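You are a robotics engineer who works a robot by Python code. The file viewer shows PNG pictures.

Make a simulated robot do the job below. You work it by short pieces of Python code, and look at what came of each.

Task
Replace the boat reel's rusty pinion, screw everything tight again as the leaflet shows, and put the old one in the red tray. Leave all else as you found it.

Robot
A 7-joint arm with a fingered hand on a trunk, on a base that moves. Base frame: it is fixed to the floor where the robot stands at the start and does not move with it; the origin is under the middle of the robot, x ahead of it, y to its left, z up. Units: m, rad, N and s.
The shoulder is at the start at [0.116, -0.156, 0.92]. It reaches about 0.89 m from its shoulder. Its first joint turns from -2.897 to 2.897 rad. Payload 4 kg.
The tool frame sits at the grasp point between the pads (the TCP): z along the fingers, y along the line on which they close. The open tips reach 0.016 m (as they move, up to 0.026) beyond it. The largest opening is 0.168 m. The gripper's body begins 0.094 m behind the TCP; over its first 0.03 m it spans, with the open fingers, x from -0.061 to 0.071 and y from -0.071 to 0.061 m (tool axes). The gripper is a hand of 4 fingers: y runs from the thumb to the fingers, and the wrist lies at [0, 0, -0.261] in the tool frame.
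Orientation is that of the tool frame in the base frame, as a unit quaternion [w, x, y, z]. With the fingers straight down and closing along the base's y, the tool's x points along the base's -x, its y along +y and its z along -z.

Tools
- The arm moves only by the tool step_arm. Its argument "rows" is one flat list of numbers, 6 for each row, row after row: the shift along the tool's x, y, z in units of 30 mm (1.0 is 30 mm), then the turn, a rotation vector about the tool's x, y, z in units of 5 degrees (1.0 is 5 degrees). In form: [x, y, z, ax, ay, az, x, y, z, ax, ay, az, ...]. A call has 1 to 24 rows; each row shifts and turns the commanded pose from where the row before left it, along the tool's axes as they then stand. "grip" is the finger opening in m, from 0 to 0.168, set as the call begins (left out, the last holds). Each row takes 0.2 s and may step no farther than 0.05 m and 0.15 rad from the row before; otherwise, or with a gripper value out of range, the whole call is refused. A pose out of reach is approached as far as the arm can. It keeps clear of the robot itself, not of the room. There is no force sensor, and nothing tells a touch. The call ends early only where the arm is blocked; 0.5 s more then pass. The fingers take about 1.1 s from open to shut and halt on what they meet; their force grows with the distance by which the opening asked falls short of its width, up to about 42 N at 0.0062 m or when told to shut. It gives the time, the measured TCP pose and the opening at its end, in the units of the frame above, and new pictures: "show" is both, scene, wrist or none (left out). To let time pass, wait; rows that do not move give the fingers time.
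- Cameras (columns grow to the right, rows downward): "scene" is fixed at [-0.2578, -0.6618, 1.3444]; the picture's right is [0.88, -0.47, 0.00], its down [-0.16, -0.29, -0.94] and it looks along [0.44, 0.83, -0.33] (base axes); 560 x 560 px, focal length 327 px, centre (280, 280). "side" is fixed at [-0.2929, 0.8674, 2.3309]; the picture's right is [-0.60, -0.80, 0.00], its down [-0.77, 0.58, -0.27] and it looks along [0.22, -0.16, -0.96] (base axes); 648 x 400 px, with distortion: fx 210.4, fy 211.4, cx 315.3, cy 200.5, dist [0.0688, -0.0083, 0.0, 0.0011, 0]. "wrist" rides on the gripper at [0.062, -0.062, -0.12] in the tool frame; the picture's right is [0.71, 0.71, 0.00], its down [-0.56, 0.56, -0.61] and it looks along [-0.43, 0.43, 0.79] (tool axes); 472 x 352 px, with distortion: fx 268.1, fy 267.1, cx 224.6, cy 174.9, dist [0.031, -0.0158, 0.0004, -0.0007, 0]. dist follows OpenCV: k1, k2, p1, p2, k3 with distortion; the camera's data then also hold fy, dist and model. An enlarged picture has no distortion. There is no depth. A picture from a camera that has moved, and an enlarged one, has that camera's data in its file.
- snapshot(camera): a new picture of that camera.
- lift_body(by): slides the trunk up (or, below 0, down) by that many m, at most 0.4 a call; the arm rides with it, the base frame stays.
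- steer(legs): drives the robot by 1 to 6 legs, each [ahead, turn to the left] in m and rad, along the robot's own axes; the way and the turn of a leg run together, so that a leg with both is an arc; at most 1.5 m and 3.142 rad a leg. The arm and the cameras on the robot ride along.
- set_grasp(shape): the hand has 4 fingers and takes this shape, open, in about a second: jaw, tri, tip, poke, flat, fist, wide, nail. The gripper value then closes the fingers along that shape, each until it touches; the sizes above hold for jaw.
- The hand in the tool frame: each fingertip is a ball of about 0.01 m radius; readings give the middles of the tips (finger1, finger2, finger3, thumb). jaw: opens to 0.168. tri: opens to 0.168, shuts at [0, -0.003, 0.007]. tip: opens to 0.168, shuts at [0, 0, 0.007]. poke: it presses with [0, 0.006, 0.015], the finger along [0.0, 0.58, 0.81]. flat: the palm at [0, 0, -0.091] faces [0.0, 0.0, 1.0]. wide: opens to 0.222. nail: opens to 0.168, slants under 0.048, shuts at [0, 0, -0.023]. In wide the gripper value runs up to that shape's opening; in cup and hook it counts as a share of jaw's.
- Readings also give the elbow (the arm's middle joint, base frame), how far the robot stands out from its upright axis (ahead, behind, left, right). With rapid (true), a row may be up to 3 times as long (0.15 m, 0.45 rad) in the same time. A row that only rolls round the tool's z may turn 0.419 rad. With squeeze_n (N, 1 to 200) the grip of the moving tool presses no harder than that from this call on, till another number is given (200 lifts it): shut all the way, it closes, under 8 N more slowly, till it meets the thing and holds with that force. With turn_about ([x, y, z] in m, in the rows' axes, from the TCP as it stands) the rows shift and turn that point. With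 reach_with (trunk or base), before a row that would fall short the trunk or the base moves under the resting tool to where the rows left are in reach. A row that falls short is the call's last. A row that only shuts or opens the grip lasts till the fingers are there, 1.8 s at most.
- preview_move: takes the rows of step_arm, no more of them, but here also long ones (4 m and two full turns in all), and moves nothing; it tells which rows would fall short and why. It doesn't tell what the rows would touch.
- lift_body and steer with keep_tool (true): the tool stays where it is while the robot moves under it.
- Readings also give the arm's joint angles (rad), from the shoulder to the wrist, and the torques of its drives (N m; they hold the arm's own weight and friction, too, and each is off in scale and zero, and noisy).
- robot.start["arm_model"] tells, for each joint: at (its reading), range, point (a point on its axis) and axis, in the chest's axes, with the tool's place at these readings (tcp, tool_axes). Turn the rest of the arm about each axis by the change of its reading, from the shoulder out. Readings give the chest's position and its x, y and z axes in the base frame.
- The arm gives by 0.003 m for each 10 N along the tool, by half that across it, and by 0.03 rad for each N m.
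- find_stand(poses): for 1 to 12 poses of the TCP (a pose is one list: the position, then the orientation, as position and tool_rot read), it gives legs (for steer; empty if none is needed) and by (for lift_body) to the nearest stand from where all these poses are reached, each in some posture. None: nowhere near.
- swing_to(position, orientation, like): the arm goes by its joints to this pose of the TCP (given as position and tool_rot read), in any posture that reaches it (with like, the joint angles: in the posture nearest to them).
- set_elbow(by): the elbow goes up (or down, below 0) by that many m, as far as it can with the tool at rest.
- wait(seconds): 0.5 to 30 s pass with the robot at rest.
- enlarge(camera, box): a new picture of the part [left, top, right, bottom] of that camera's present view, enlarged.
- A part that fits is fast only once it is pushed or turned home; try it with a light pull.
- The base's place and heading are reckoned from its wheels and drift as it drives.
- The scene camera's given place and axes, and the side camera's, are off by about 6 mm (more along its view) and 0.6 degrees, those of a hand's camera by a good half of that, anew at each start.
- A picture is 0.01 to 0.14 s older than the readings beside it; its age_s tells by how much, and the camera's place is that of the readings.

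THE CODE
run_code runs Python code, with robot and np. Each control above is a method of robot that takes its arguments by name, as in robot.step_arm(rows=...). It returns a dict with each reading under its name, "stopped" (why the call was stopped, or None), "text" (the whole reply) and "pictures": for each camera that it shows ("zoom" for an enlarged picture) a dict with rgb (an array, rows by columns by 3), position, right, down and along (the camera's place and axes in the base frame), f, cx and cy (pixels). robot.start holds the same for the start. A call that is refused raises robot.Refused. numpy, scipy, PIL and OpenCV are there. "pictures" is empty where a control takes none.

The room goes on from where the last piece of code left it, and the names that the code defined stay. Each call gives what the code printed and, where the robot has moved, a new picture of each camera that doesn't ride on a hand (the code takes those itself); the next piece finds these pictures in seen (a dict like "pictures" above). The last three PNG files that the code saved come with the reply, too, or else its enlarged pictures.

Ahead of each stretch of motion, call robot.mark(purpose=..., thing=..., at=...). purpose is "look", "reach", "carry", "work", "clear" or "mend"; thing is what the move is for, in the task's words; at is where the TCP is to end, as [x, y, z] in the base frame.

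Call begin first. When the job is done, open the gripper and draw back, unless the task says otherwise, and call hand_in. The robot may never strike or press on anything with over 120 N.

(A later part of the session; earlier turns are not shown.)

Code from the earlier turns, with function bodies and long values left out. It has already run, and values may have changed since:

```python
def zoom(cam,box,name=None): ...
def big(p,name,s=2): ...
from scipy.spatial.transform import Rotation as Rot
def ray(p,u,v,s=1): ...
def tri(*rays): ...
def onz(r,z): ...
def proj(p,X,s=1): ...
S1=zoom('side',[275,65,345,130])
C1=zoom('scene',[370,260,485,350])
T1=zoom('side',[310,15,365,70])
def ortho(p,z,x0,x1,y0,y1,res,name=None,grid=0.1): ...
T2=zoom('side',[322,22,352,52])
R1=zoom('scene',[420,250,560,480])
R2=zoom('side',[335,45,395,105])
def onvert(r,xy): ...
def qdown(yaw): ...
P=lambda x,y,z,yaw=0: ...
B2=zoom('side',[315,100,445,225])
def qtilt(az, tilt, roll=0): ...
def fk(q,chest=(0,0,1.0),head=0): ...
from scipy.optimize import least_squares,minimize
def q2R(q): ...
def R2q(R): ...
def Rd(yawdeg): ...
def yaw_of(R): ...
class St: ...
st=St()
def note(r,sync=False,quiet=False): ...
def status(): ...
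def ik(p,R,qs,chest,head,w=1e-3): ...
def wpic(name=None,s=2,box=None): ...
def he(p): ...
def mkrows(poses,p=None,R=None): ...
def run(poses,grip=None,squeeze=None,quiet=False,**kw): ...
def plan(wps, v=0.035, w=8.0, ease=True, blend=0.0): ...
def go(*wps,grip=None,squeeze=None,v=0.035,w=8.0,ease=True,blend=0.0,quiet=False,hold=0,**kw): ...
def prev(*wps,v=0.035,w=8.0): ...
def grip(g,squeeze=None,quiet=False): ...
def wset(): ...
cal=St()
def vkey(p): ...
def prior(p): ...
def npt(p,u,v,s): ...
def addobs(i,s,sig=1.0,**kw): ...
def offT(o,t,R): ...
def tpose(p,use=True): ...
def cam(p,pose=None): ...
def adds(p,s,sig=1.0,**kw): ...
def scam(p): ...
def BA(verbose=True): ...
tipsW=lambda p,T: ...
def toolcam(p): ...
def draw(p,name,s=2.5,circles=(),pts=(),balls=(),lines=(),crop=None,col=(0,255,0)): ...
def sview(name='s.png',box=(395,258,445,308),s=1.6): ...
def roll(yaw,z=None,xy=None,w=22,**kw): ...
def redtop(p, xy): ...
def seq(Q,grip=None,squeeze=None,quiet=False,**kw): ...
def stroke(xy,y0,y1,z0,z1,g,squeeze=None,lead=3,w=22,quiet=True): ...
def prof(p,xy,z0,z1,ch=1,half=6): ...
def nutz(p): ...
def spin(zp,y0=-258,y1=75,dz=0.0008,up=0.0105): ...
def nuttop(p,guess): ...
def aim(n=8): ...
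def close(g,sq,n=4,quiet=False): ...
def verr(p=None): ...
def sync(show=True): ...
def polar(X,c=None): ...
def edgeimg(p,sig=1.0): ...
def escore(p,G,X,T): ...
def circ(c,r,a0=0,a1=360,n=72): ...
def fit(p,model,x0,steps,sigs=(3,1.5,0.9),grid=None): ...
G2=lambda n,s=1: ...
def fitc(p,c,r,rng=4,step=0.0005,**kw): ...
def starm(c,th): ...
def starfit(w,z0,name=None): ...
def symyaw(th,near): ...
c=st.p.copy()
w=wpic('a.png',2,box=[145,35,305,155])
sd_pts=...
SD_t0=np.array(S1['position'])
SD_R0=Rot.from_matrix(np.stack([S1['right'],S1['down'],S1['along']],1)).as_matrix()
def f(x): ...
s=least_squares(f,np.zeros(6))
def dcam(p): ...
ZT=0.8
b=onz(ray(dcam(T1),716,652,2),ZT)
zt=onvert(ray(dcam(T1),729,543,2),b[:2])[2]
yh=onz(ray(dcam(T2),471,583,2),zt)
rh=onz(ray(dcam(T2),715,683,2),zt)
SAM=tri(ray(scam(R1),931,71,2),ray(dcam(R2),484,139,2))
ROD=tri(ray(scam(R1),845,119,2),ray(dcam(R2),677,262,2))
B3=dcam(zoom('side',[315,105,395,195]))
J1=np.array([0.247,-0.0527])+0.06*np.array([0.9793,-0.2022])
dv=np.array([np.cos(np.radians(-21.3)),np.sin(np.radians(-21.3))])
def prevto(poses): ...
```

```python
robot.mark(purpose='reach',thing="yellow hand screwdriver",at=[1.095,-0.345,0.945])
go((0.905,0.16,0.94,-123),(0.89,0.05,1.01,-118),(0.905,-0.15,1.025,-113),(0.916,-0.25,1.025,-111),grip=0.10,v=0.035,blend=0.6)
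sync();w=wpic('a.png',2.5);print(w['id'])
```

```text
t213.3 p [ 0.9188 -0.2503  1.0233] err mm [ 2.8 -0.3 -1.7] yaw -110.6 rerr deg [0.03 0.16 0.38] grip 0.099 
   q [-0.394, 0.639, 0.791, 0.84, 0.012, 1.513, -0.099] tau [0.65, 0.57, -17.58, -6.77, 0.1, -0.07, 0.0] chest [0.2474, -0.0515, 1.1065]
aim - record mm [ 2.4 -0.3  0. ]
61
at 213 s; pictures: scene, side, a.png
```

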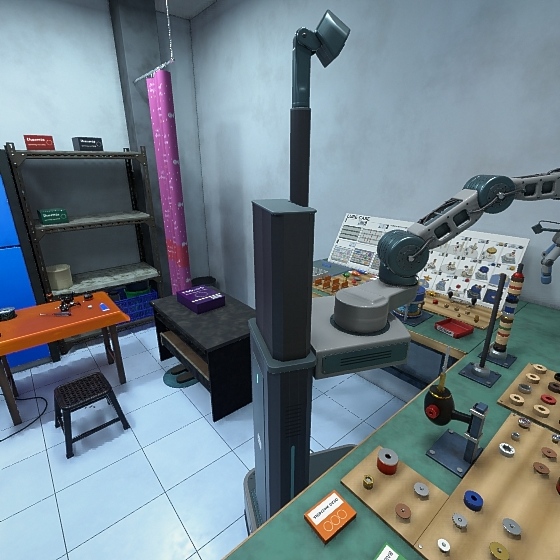

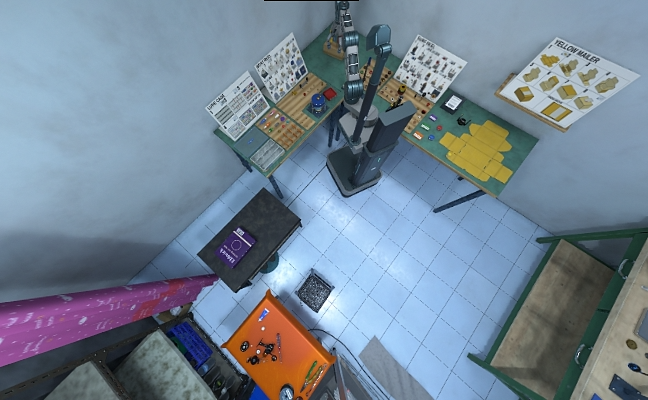

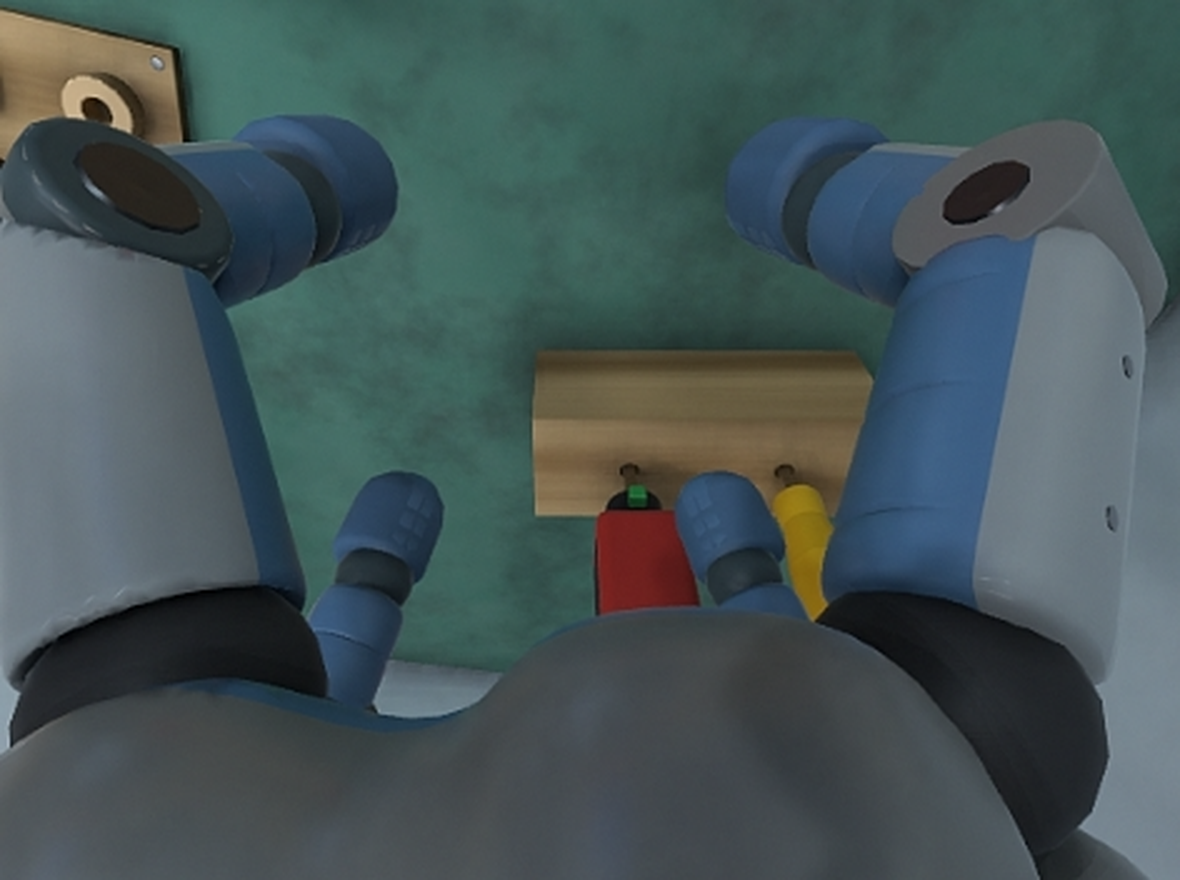

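```python
st.yaw+=0.3;st.R=Rd(st.yaw)
w=wpic('a.png',2.5,box=[205,130,355,245]);print(w['id'])
cw=cam(st.W[61])
for k,uv,uv2 in (('y',(784,471),(471,583)),('r',(630,471),(715,683))): print(k,onz(ray(cw,*uv,2.5),0.869),tri(ray(cw,*uv,2.5),ray(dcam(T2),*uv2,2)))
print('corner',tri(ray(cw,539,351,2.5),ray(dcam(T1),716,652,2)))
def arm(dx=0):
    r=st.r;h=np.arctan2(r['chest axes'][0][1],r['chest axes'][0][0]);c=np.array(r['chest position'])+dx*np.array([np.cos(h),np.sin(h),0])
    P_=fk(np.array(r['joint angles']),c,h)[2];print('J2',P_[2],'elbow',P_[3],'wrist',P_[5],'J2-rod %.3f J2-sample %.3f'%(np.linalg.norm(P_[2][:2]-ROD[0][:2]),np.linalg.norm(P_[2][:2]-SAM[0][:2])))
arm();arm(0.153)
```

```text
62
y [ 1.0966 -0.3437  0.869 ] (array([ 1.0944, -0.3433,  0.8706]), [0.0011523444959282805, 0.0011523444959279816])
r [ 1.019  -0.3792  0.869 ] (array([ 1.0211, -0.3831,  0.8645]), [0.0005133493750079598, 0.0005133493750080593])
corner (array([ 0.9566, -0.3697,  0.7991]), [0.0014631479488985911, 0.0014631479488986746])
J2 [ 0.4691 -0.0322  1.1066] elbow [ 0.6599 -0.1241  1.2654] wrist [ 0.919  -0.2499  1.284 ] J2-rod 0.244 J2-sample 0.302
J2 [ 0.6189 -0.0632  1.1066] elbow [ 0.8097 -0.1551  1.2654] wrist [ 1.0688 -0.2808  1.284 ] J2-rod 0.195 J2-sample 0.183
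at 213 s; pictures: a.png
```

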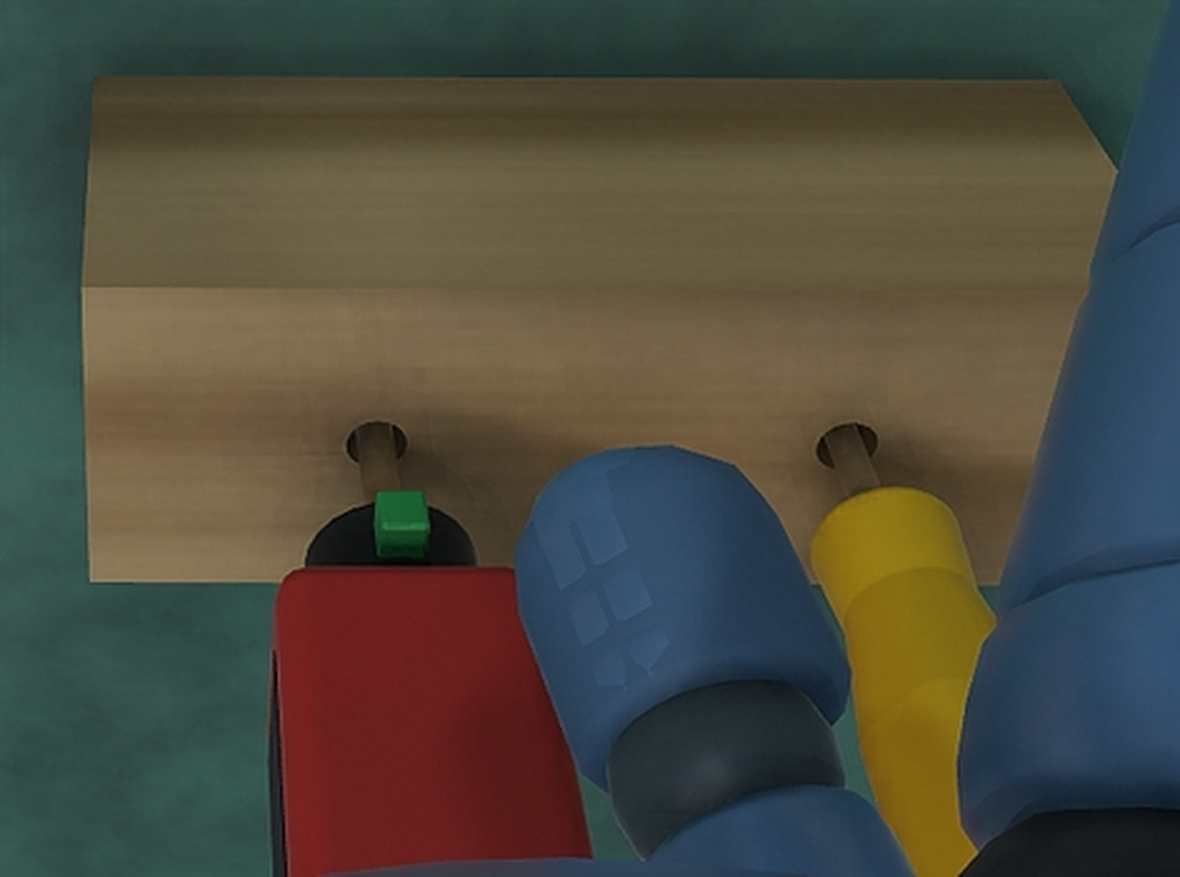

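```python
addobs(62,2.5,yhole=(847,446),rhole=(377,443),bc1=(82,288),bc2=(90,582),bc0=(94,76))
close(0.045,None,n=2,quiet=True)
h0=np.arctan2(st.r['chest axes'][0][1],st.r['chest axes'][0][0]);cA=np.array(st.r['chest position']);print(h0,cA)
def drive(dist,stand):
    h0=st.r['robot x, y, heading'][2];y0=yaw_of(q2R(st.r['tool_rot']))
    r=note(robot.steer(legs=[[dist,0.0]]),sync=True,quiet=True);st.stand=stand
    y1=yaw_of(st.R);print('yaw change',round(((y1-y0)+180)%360-180,2),'heading',h0,r['robot x, y, heading'],r['chest position'],r['chest axes'][0])
    st.R=Rd(st.yaw);sync();status()
drive(0.152,2);arm()
w=wpic('a.png',2.5,box=[125,60,325,210]);print(w['id']);big(zoom('side',[305,70,395,160]),'b.png',2)
```

```text
-0.20371068731998485 [ 0.2476 -0.0517  1.1065]
yaw change -0.16 heading -0.21 [0.4029, -0.0851, -0.202] [0.4007, -0.0838, 1.107] [0.9787, -0.2052, 0.0007]
aim - record mm [-0.2  0.5 -1.5]
t216.4 p [ 1.0707 -0.2843  1.0245] err mm [ 0.2 -0.5  1.5] yaw -110.9 rerr deg [-0.09 -0.07 -0.24] grip 0.0449 
   q [-0.394, 0.639, 0.789, 0.841, 0.017, 1.511, -0.103] tau [0.14, 0.42, -17.18, -6.79, -0.09, -0.06, 0.09] chest [0.4007, -0.0838, 1.107]
J2 [ 0.6225 -0.0652  1.1071] elbow [ 0.8127 -0.1575  1.2663] wrist [ 1.0712 -0.2844  1.2853] J2-rod 0.194 J2-sample 0.179
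63
at 216 s; pictures: scene, side, a.png, b.png
```

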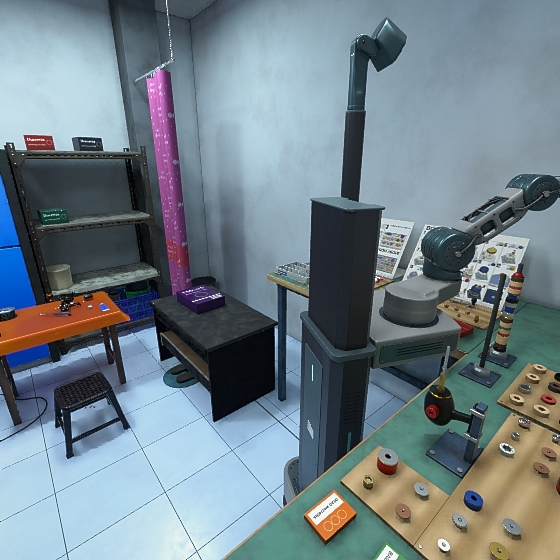

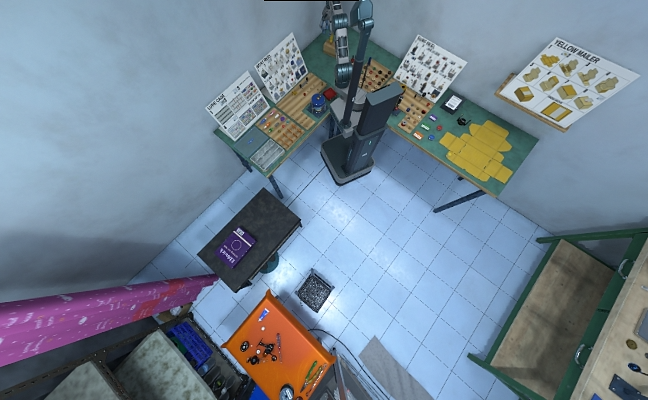

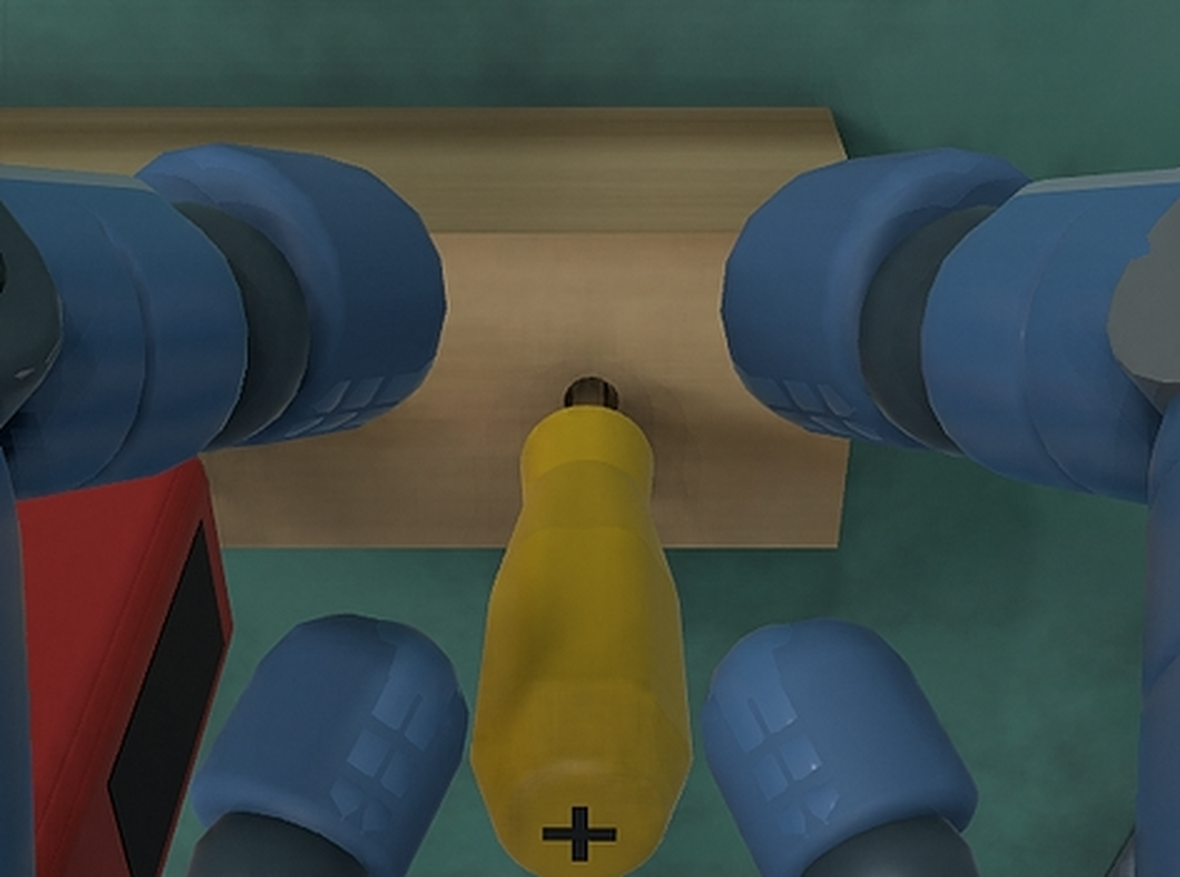

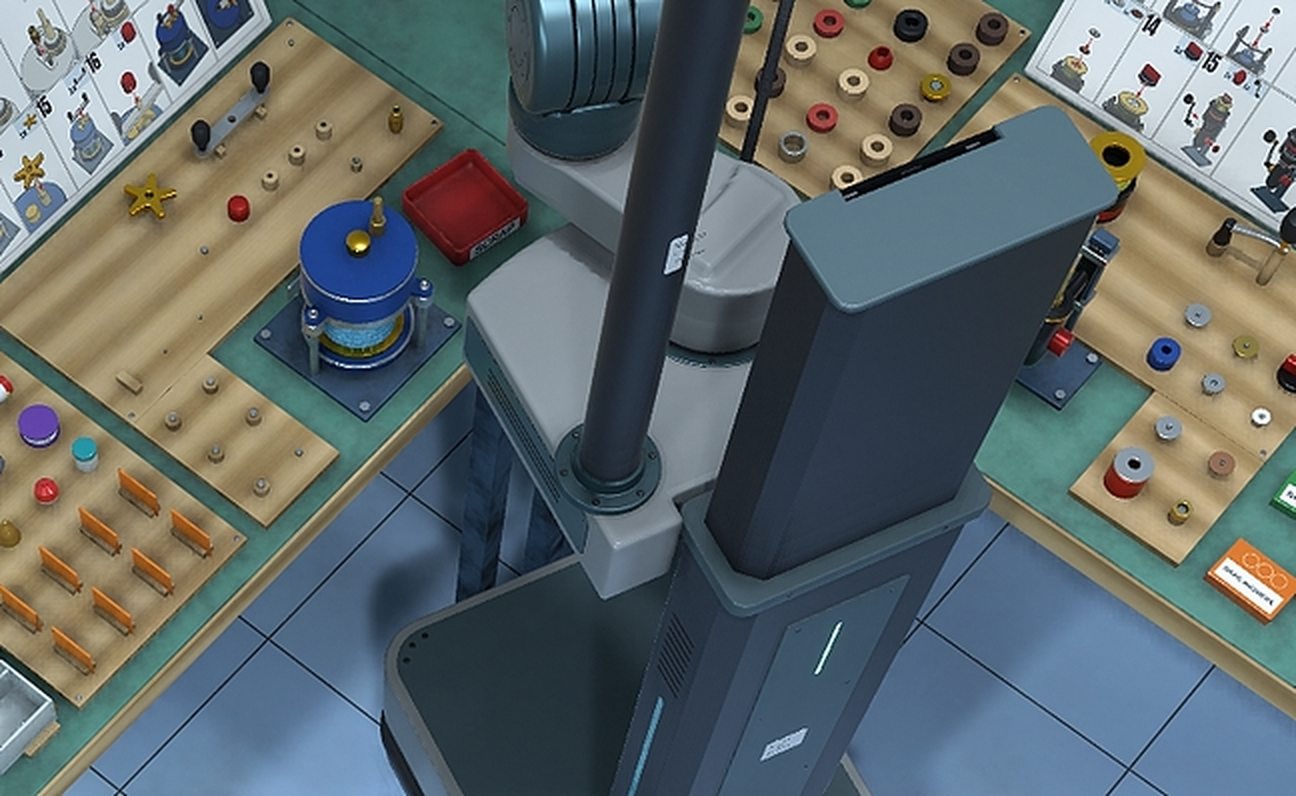

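```python
cw=cam(w);yb=onz(ray(cw,591,402,2.5),0.869);yt=onvert(ray(cw,579,834,2.5),yb[:2]);print(yb,yt)
addobs(63,2.5,yhole=(591,402),ytop=(579,834),bc3=(838,548),bc4=(829,107))
st.yaw-=0.15;st.R=Rd(st.yaw)
prev((yb[0],yb[1],1.013,-111),(yb[0],yb[1],0.94,-111))
go((yb[0]-0.008,yb[1]+0.018,1.02,-111),(yb[0],yb[1],1.012,-111),v=0.018);arm();sync()
w=wpic('a.png',2.5,box=[125,10,325,160]);print(w['id']);w2=wpic('b.png',2.5);big(zoom('scene',[420,200,560,340]),'c.png',1.6)
```

```text
[ 1.0989 -0.3447  0.869 ] [ 1.0969 -0.3456  0.9939]
every row is in reach
fingertips at the last pose, as now bent (base frame): [[1.11, -0.315, 0.933], [1.128, -0.357, 0.933], [1.087, -0.375, 0.933], [1.069, -0.334, 0.933]]
t217.9 p [ 1.0987 -0.346   1.0108] err mm [-0.2 -1.3 -1.2] yaw -110.9 rerr deg [0.   0.   0.06] grip 0.0449 
   q [-0.047, 0.279, 1.051, 0.403, -0.014, 1.688, -0.059] tau [1.1, -0.13, -18.8, -6.72, 0.11, -0.03, 0.02] chest [0.3993, -0.0829, 1.1032]
J2 [ 0.6219 -0.1215  1.1033] elbow [ 0.8441 -0.2256  1.2023] wrist [ 1.0983 -0.3436  1.2714] J2-rod 0.140 J2-sample 0.131
aim - record mm [-0.2  0.   0.1]
64
at 218 s; pictures: scene, side, a.png, b.png, c.png
```

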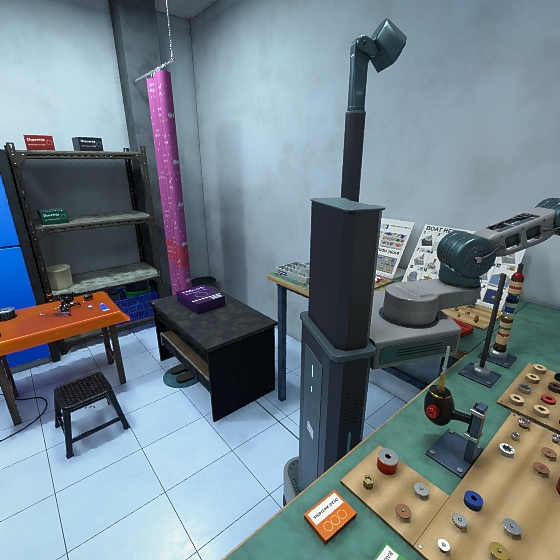

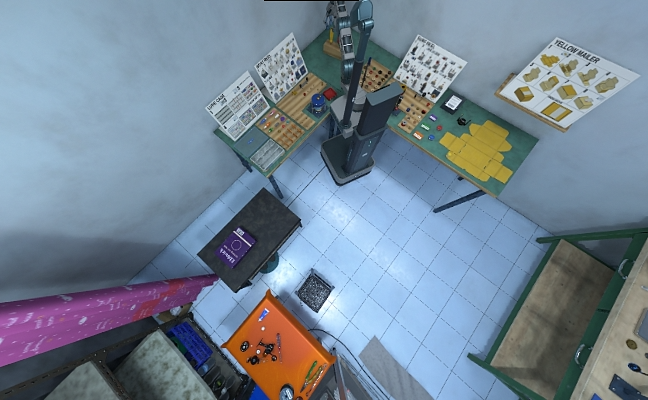

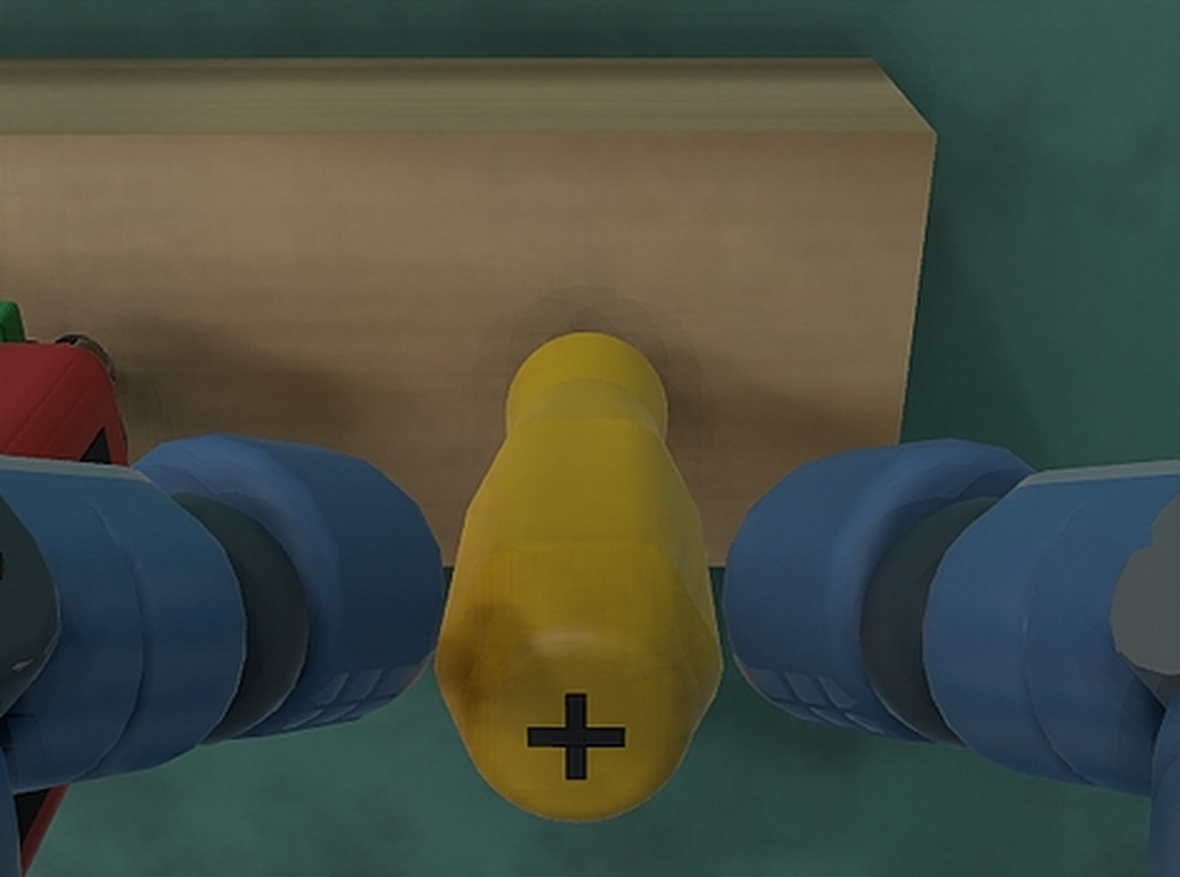

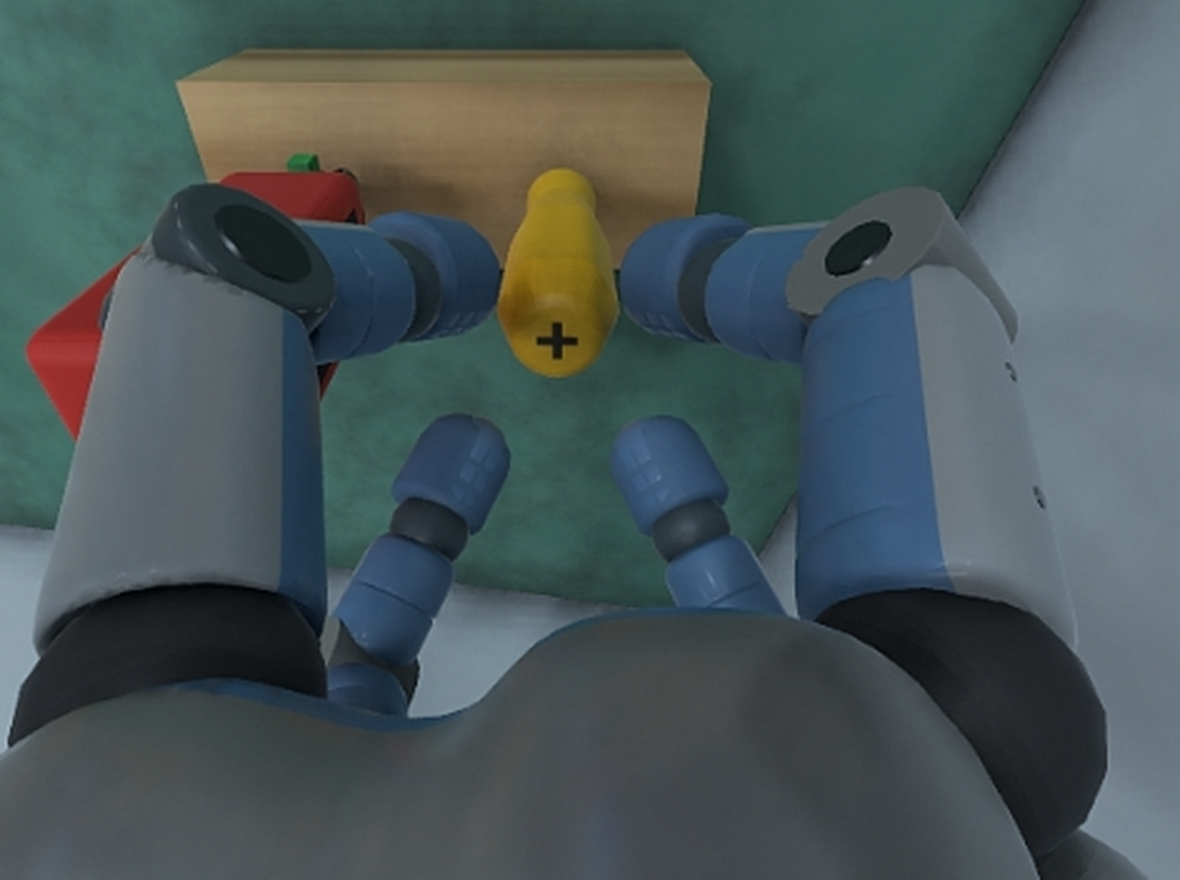

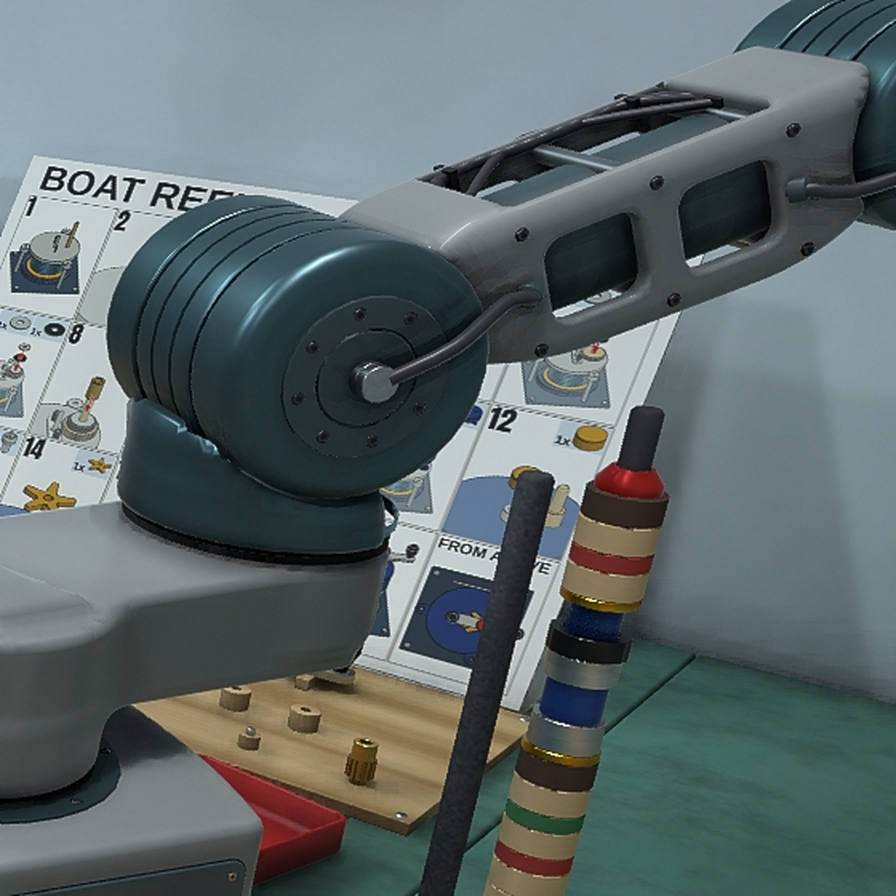

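```python
addobs(64,2.5,ytop=(576,737),bc4=(874,58),bc5=(937,134))
addobs(65,2.5,bc1=(176,81),bc0=(248,50))
BA(['yhole','ytop','bc0','bc1','bc4']);verr(st.W[64])
def toS(X,stand=None):
    # model frame -> reckoned frame of this stand
    o=cal.off.get(st.stand if stand is None else stand,np.zeros(3));c=np.array([0.7,0.05,0]);X=np.r_[X,0][:3]
    return Rot.from_euler('z',-o[2]).as_matrix()@(X-c-[o[0],o[1],0])+c
print(toS(cal.L['yhole']),toS(cal.L['ytop']))
cw=cam(st.W[64]);
for uv in [(436,665),(722,665),(466,520),(700,520),(506,405),(668,405)]:
    X=onvert(ray(cw,*uv,2.5),cal.L['ytop'][:2]);print(uv,round(X[2],4),round(np.linalg.norm(X[:2]-cal.L['ytop'][:2])*1e3,1))
```

```text
rms 0.47 he t [ 0.0609 -0.0612 -0.1278] sd [0.43 0.41 0.99] rot deg [-0.18  0.23 -0.09] scene [ 0.009   0.0042  0.003  -0.0068 -0.0033  0.002 ] off {1: array([0., 0., 0.]), 2: array([-0.0046,  0.0003,  0.0023])}
  yhole [ 1.0943 -0.3415  0.8729] [10.02  8.07 13.3 ]
  bc1 [ 0.9553 -0.3671  0.8715] [ 3.    7.83 11.35]
  bc0 [ 0.9553 -0.3674  0.8008] [ 3.03  7.86 14.25]
  ytop [ 1.0915 -0.3406  0.9982] [7.2  2.83 2.46]
  bc4 [ 1.1287 -0.2885  0.8001] [6.72 2.08 4.91]
vision TCP [ 1.0946 -0.3455  1.0106] minus cmd mm [-4.08 -0.75 -1.48] rot [0.03 0.04 0.21]
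[ 1.098  -0.3427  0.8729] [ 1.0952 -0.3417  0.9982]
(436, 665) 0.9883 15.1
(722, 665) 0.9881 15.6
(466, 520) 0.9488 14.2
(700, 520) 0.9492 15.6
(506, 405) 0.9028 10.9
(668, 405) 0.9042 13.4
at 218 s; pictures: none, as the robot has not moved
```

```python
go((1.0962,-0.3432,0.975,-111),v=0.012);arm();sync()
w=wpic('a.png',2.5,box=[115,40,335,230]);print(w['id'])
```

```text
t219.5 p [ 1.0949 -0.3426  0.975 ] err mm [-1.3  0.6  0. ] yaw -110.8 rerr deg [ 0.06 -0.09  0.22] grip 0.0449 
   q [-0.209, 0.49, 1.045, 0.541, -0.021, 1.555, -0.099] tau [0.7, -0.1, -18.84, -7.12, 0.1, 0.1, 0.0] chest [0.3994, -0.083, 1.1032]
J2 [ 0.6241 -0.0948  1.1033] elbow [ 0.8404 -0.2095  1.2038] wrist [ 1.0947 -0.3424  1.2354] J2-rod 0.166 J2-sample 0.152
aim - record mm [-0.1 -0.1  0.1]
66
at 220 s; pictures: scene, side, a.png
```

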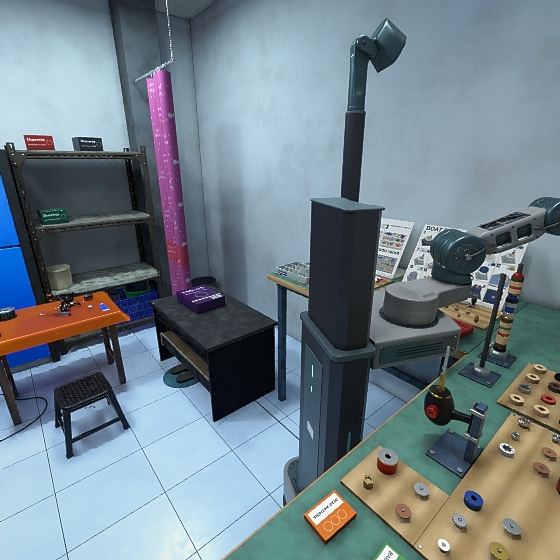

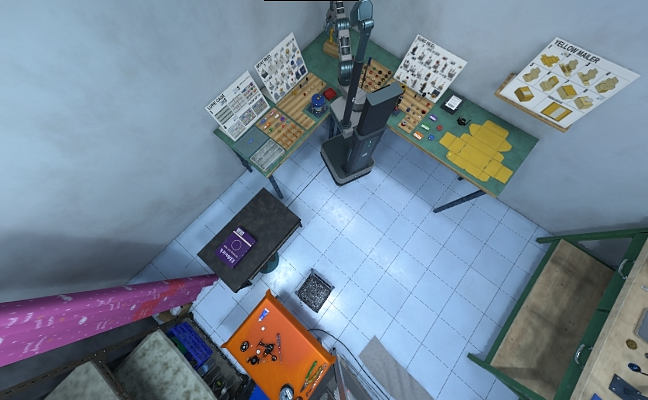

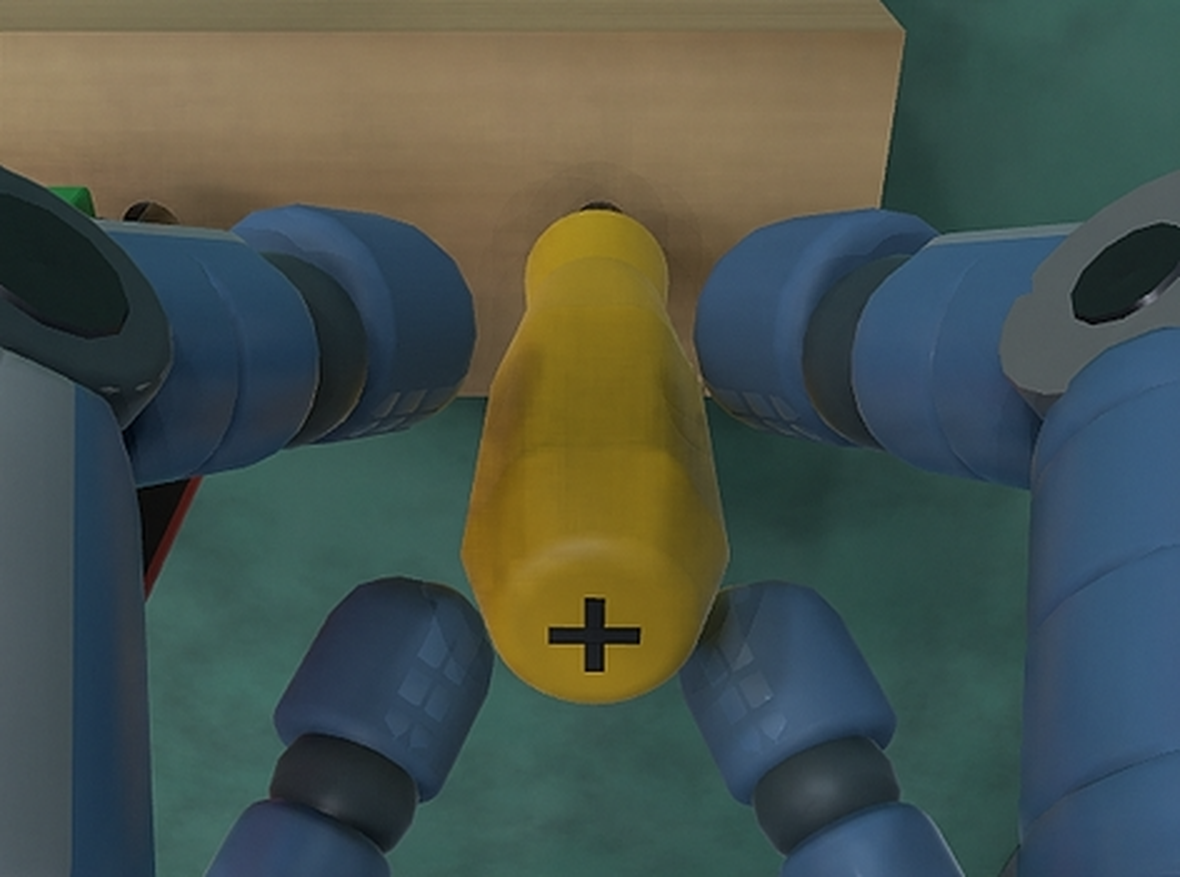

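```python
addobs(66,2.5,ytop=(594,636),bc5=(905,30))
BA(['yhole','ytop','bc5','bc1','bc4']);verr(st.W[66]);print(toS(cal.L['yhole']),toS(cal.L['ytop']),toS(tpose(st.W[66])[0]))
cw=cam(st.W[66])
for uv in [(461,552),(729,552),(491,385),(701,385),(526,280),(668,280)]:
    X=onvert(ray(cw,*uv,2.5),cal.L['ytop'][:2]);print(uv,round(X[2],4),round(np.linalg.norm(X[:2]-cal.L['ytop'][:2])*1e3,1))
print(toS(onz(ray(cam(st.W[63]),591,402,2.5),0.870)),toS(onz(ray(cam(st.W[62]),847,446,2.5),0.870)))
```

```text
rms 0.47 he t [ 0.0608 -0.0611 -0.1278] sd [0.43 0.41 0.99] rot deg [-0.16  0.22 -0.08] scene [ 0.009   0.0047  0.0034 -0.0071 -0.0031  0.0024] off {1: array([0., 0., 0.]), 2: array([-0.0043,  0.0001,  0.0019])}
  yhole [ 1.0942 -0.3415  0.8729] [ 9.94  8.   13.2 ]
  bc1 [ 0.9553 -0.3671  0.8714] [ 2.98  7.77 11.27]
  ytop [ 1.0916 -0.341   0.9975] [7.12 2.72 2.33]
  bc4 [ 1.1286 -0.2886  0.7998] [6.61 1.98 4.56]
  bc5 [ 1.1305 -0.2897  0.8614] [ 7.26  2.17 11.  ]
vision TCP [ 1.0914 -0.3431  0.9748] minus cmd mm [-4.72  0.21 -0.27] rot [ 0.03 -0.04  0.26]
[ 1.0977 -0.3423  0.8729] [ 1.0952 -0.3419  0.9975] [ 1.095  -0.344   0.9748]
(461, 552) 0.9852 15.5
(729, 552) 0.986 15.8
(491, 385) 0.9432 14.5
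(701, 385) 0.9448 15.7
(526, 280) 0.9034 10.9
(668, 280) 0.9056 13.0
[ 1.0984 -0.3438  0.87  ] [ 1.0999 -0.3441  0.87  ]
at 220 s; pictures: none, as the robot has not moved
```

```python
YH=np.array([1.0982,-0.3432])
go((YH[0]+0.0005,YH[1],0.953,-111),v=0.008);arm()
close(0.0,30,n=5)
DB=[115,20,335,230]
w=wpic('a.png',2.2,box=DB);print(w['id']);st.ygrip=(st.p.copy(),np.array(st.r['position']),st.yaw)
robot.mark(purpose='carry',thing="yellow hand screwdriver, to the cover screws",at=[0.644,0.066,1.04])
go((YH[0]+0.0005,YH[1],0.995,-111),v=0.009);arm();print(st.r['fingertips'])
w=wpic('b.png',2.2,box=DB);print(w['id']);big(dcam(zoom('side',[320,22,360,62])),'c.png',1.8)
```

```text
t220.8 p [ 1.0987 -0.343   0.9535] err mm [0.  0.2 0.5] yaw -110.9 rerr deg [-0.09 -0.06  0.06] grip 0.0449 
   q [-0.176, 0.44, 1.042, 0.628, 0.014, 1.471, -0.117] tau [-0.14, 0.38, -19.44, -6.9, -0.06, -0.03, 0.09] chest [0.3993, -0.0831, 1.1037]
J2 [ 0.6239 -0.1004  1.1038] elbow [ 0.8419 -0.2112  1.205 ] wrist [ 1.0986 -0.3428  1.2124] J2-rod 0.161 J2-sample 0.148
t222.6 p [ 1.0989 -0.3427  0.9532] err mm [0.2 0.5 0.2] yaw -110.8 rerr deg [-0.09 -0.06  0.22] grip 0.0253 
   q [-0.178, 0.442, 1.042, 0.628, 0.01, 1.47, -0.113] tau [0.12, 0.32, -19.92, -6.9, -0.05, 0.05, 0.08] chest [0.3995, -0.083, 1.1036]
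   tips [[0.0196, -0.0002, 0.0054], [0.0007, 0.0207, 0.0058], [-0.0206, 0.0005, 0.0061], [0.0, -0.0192, 0.0049]]
67
t224.3 p [ 1.1001 -0.3448  0.9953] err mm [ 1.4 -1.6  0.3] yaw -110.8 rerr deg [-0.09 -0.06  0.22] grip 0.0252 
   q [-0.133, 0.386, 1.075, 0.412, -0.017, 1.653, -0.079] tau [0.87, -0.3, -19.49, -7.07, 0.05, 0.15, 0.02] chest [0.3998, -0.0835, 1.1031]
J2 [ 0.624  -0.1079  1.1032] elbow [ 0.8461 -0.2177  1.1963] wrist [ 1.0998 -0.3417  1.2561] J2-rod 0.154 J2-sample 0.141
[[0.0196, -0.0002, 0.0054], [0.0007, 0.0207, 0.0058], [-0.0206, 0.0005, 0.0061], [0.0, -0.0192, 0.0049]]
68
at 224 s; pictures: scene, side, a.png, b.png, c.png
```

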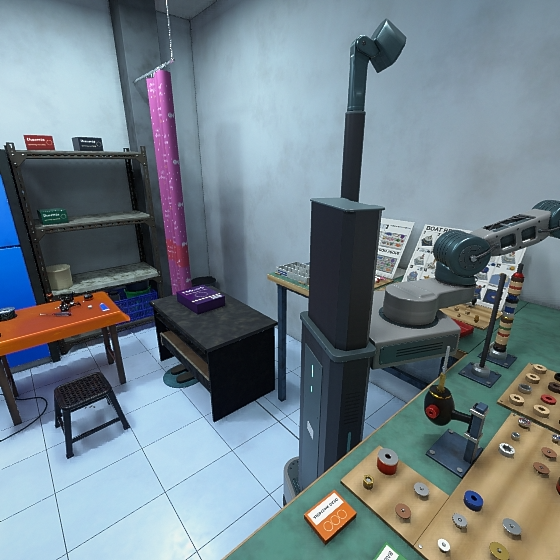

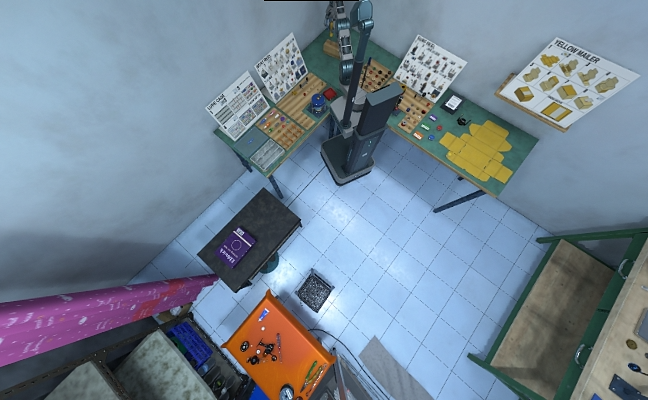

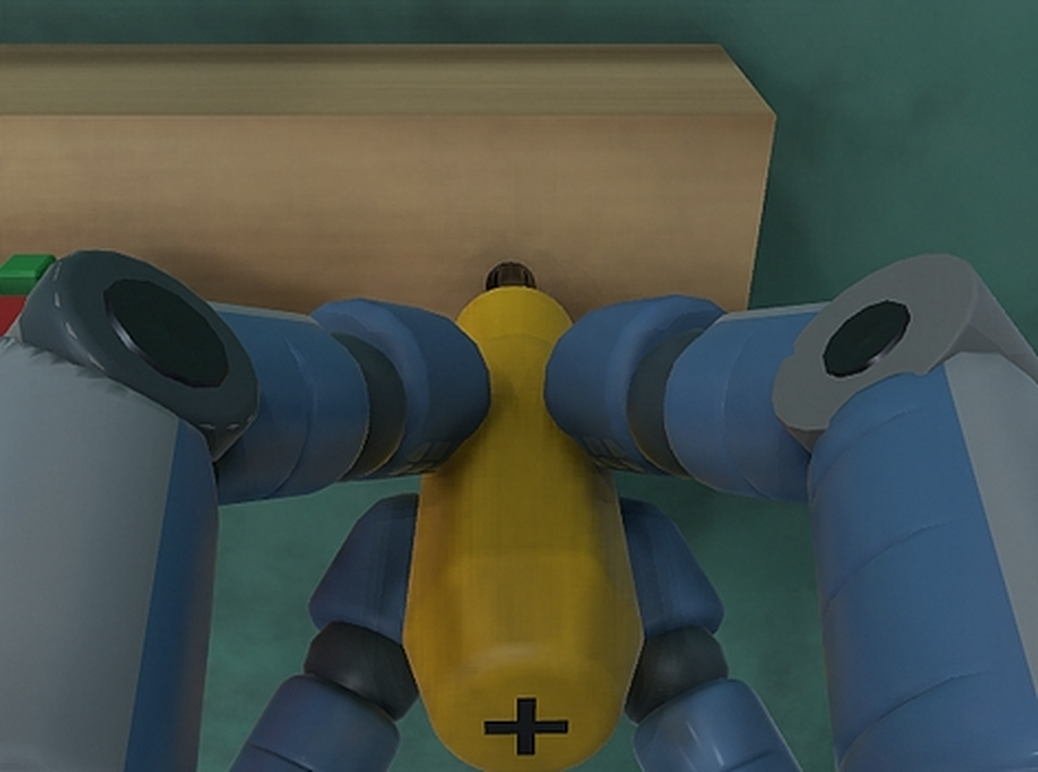

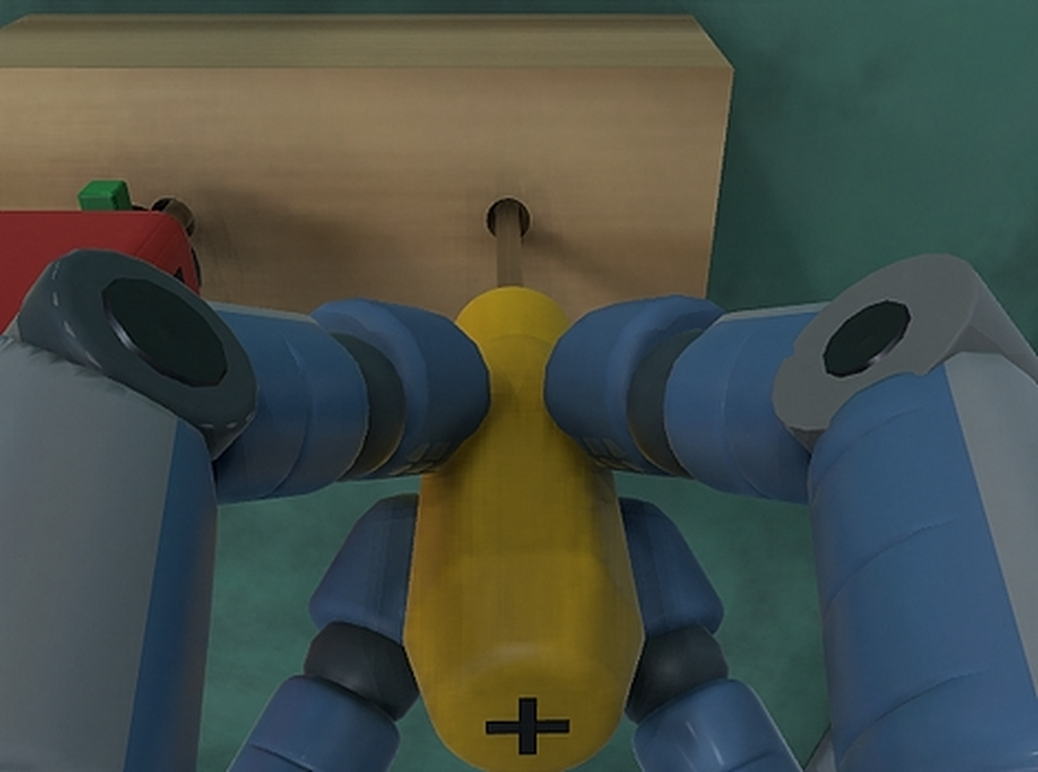

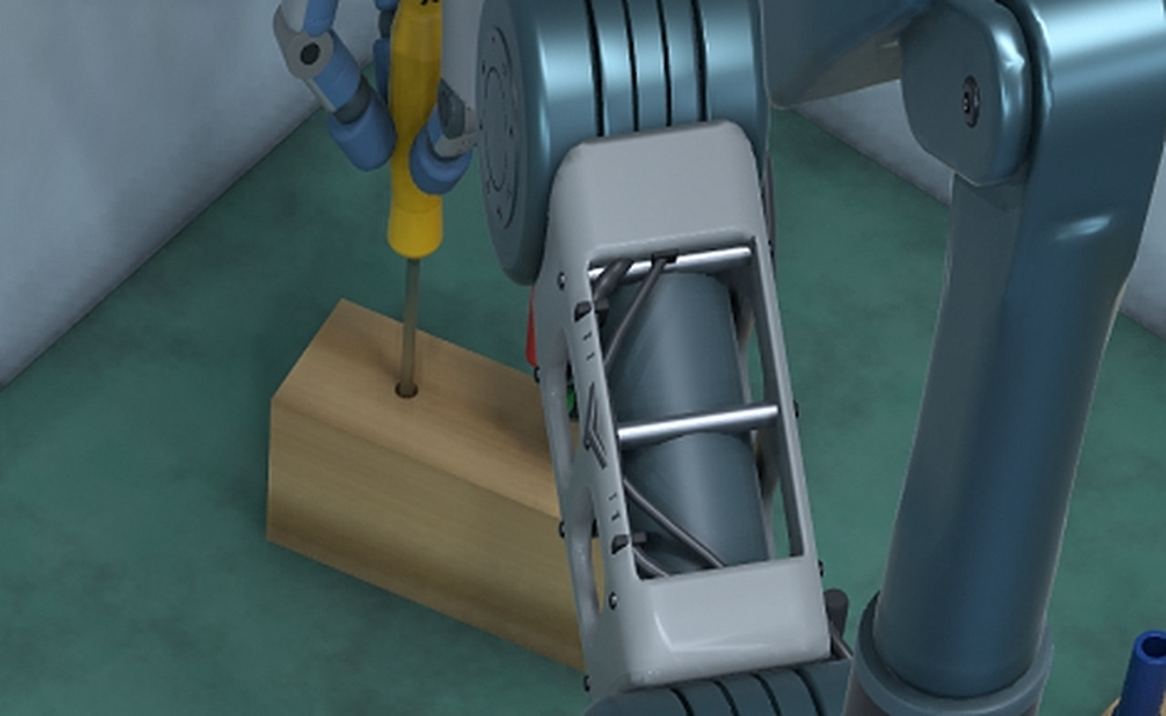

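```python
addobs(68,2.2,yhole=(508,219),bc5=(733,68),bc4=(694,16));addobs(67,2.2,bc5=(776,116),bc4=(720,45))
sync()
for z in (1.012,1.018,1.024): prev((YH[0],YH[1],z,-111),v=0.005)
go((YH[0],YH[1],1.014,-111),v=0.006);arm()
w=wpic('b.png',2.2,box=[175,20,275,110]);print(w['id']);big(dcam(zoom('side',[320,22,360,62])),'c.png',1.8)
```

```text
aim - record mm [ 0.  -0.4 -0.2]
every row is in reach
fingertips at the last pose, as now bent (base frame): [[1.105, -0.325, 1.006], [1.117, -0.351, 1.006], [1.091, -0.362, 1.006], [1.08, -0.336, 1.007]]
every row is in reach
fingertips at the last pose, as now bent (base frame): [[1.105, -0.325, 1.012], [1.118, -0.351, 1.012], [1.091, -0.362, 1.012], [1.08, -0.336, 1.013]]
every row is in reach
fingertips at the last pose, as now bent (base frame): [[1.105, -0.325, 1.018], [1.118, -0.351, 1.018], [1.091, -0.362, 1.018], [1.08, -0.336, 1.019]]
t225.6 p [ 1.098  -0.3446  1.0144] err mm [-0.2 -1.4  0.4] yaw -110.8 rerr deg [-0.09 -0.06  0.22] grip 0.0252 
   q [-0.066, 0.302, 1.058, 0.379, -0.01, 1.705, -0.066] tau [0.5, 0.11, -19.24, -6.63, 0.11, 0.06, 0.0] chest [0.3999, -0.0833, 1.1031]
J2 [ 0.6229 -0.1188  1.1032] elbow [ 0.8454 -0.2241  1.2005] wrist [ 1.0979 -0.3429  1.2743] J2-rod 0.143 J2-sample 0.133
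69
at 226 s; pictures: scene, side, b.png, c.png
```

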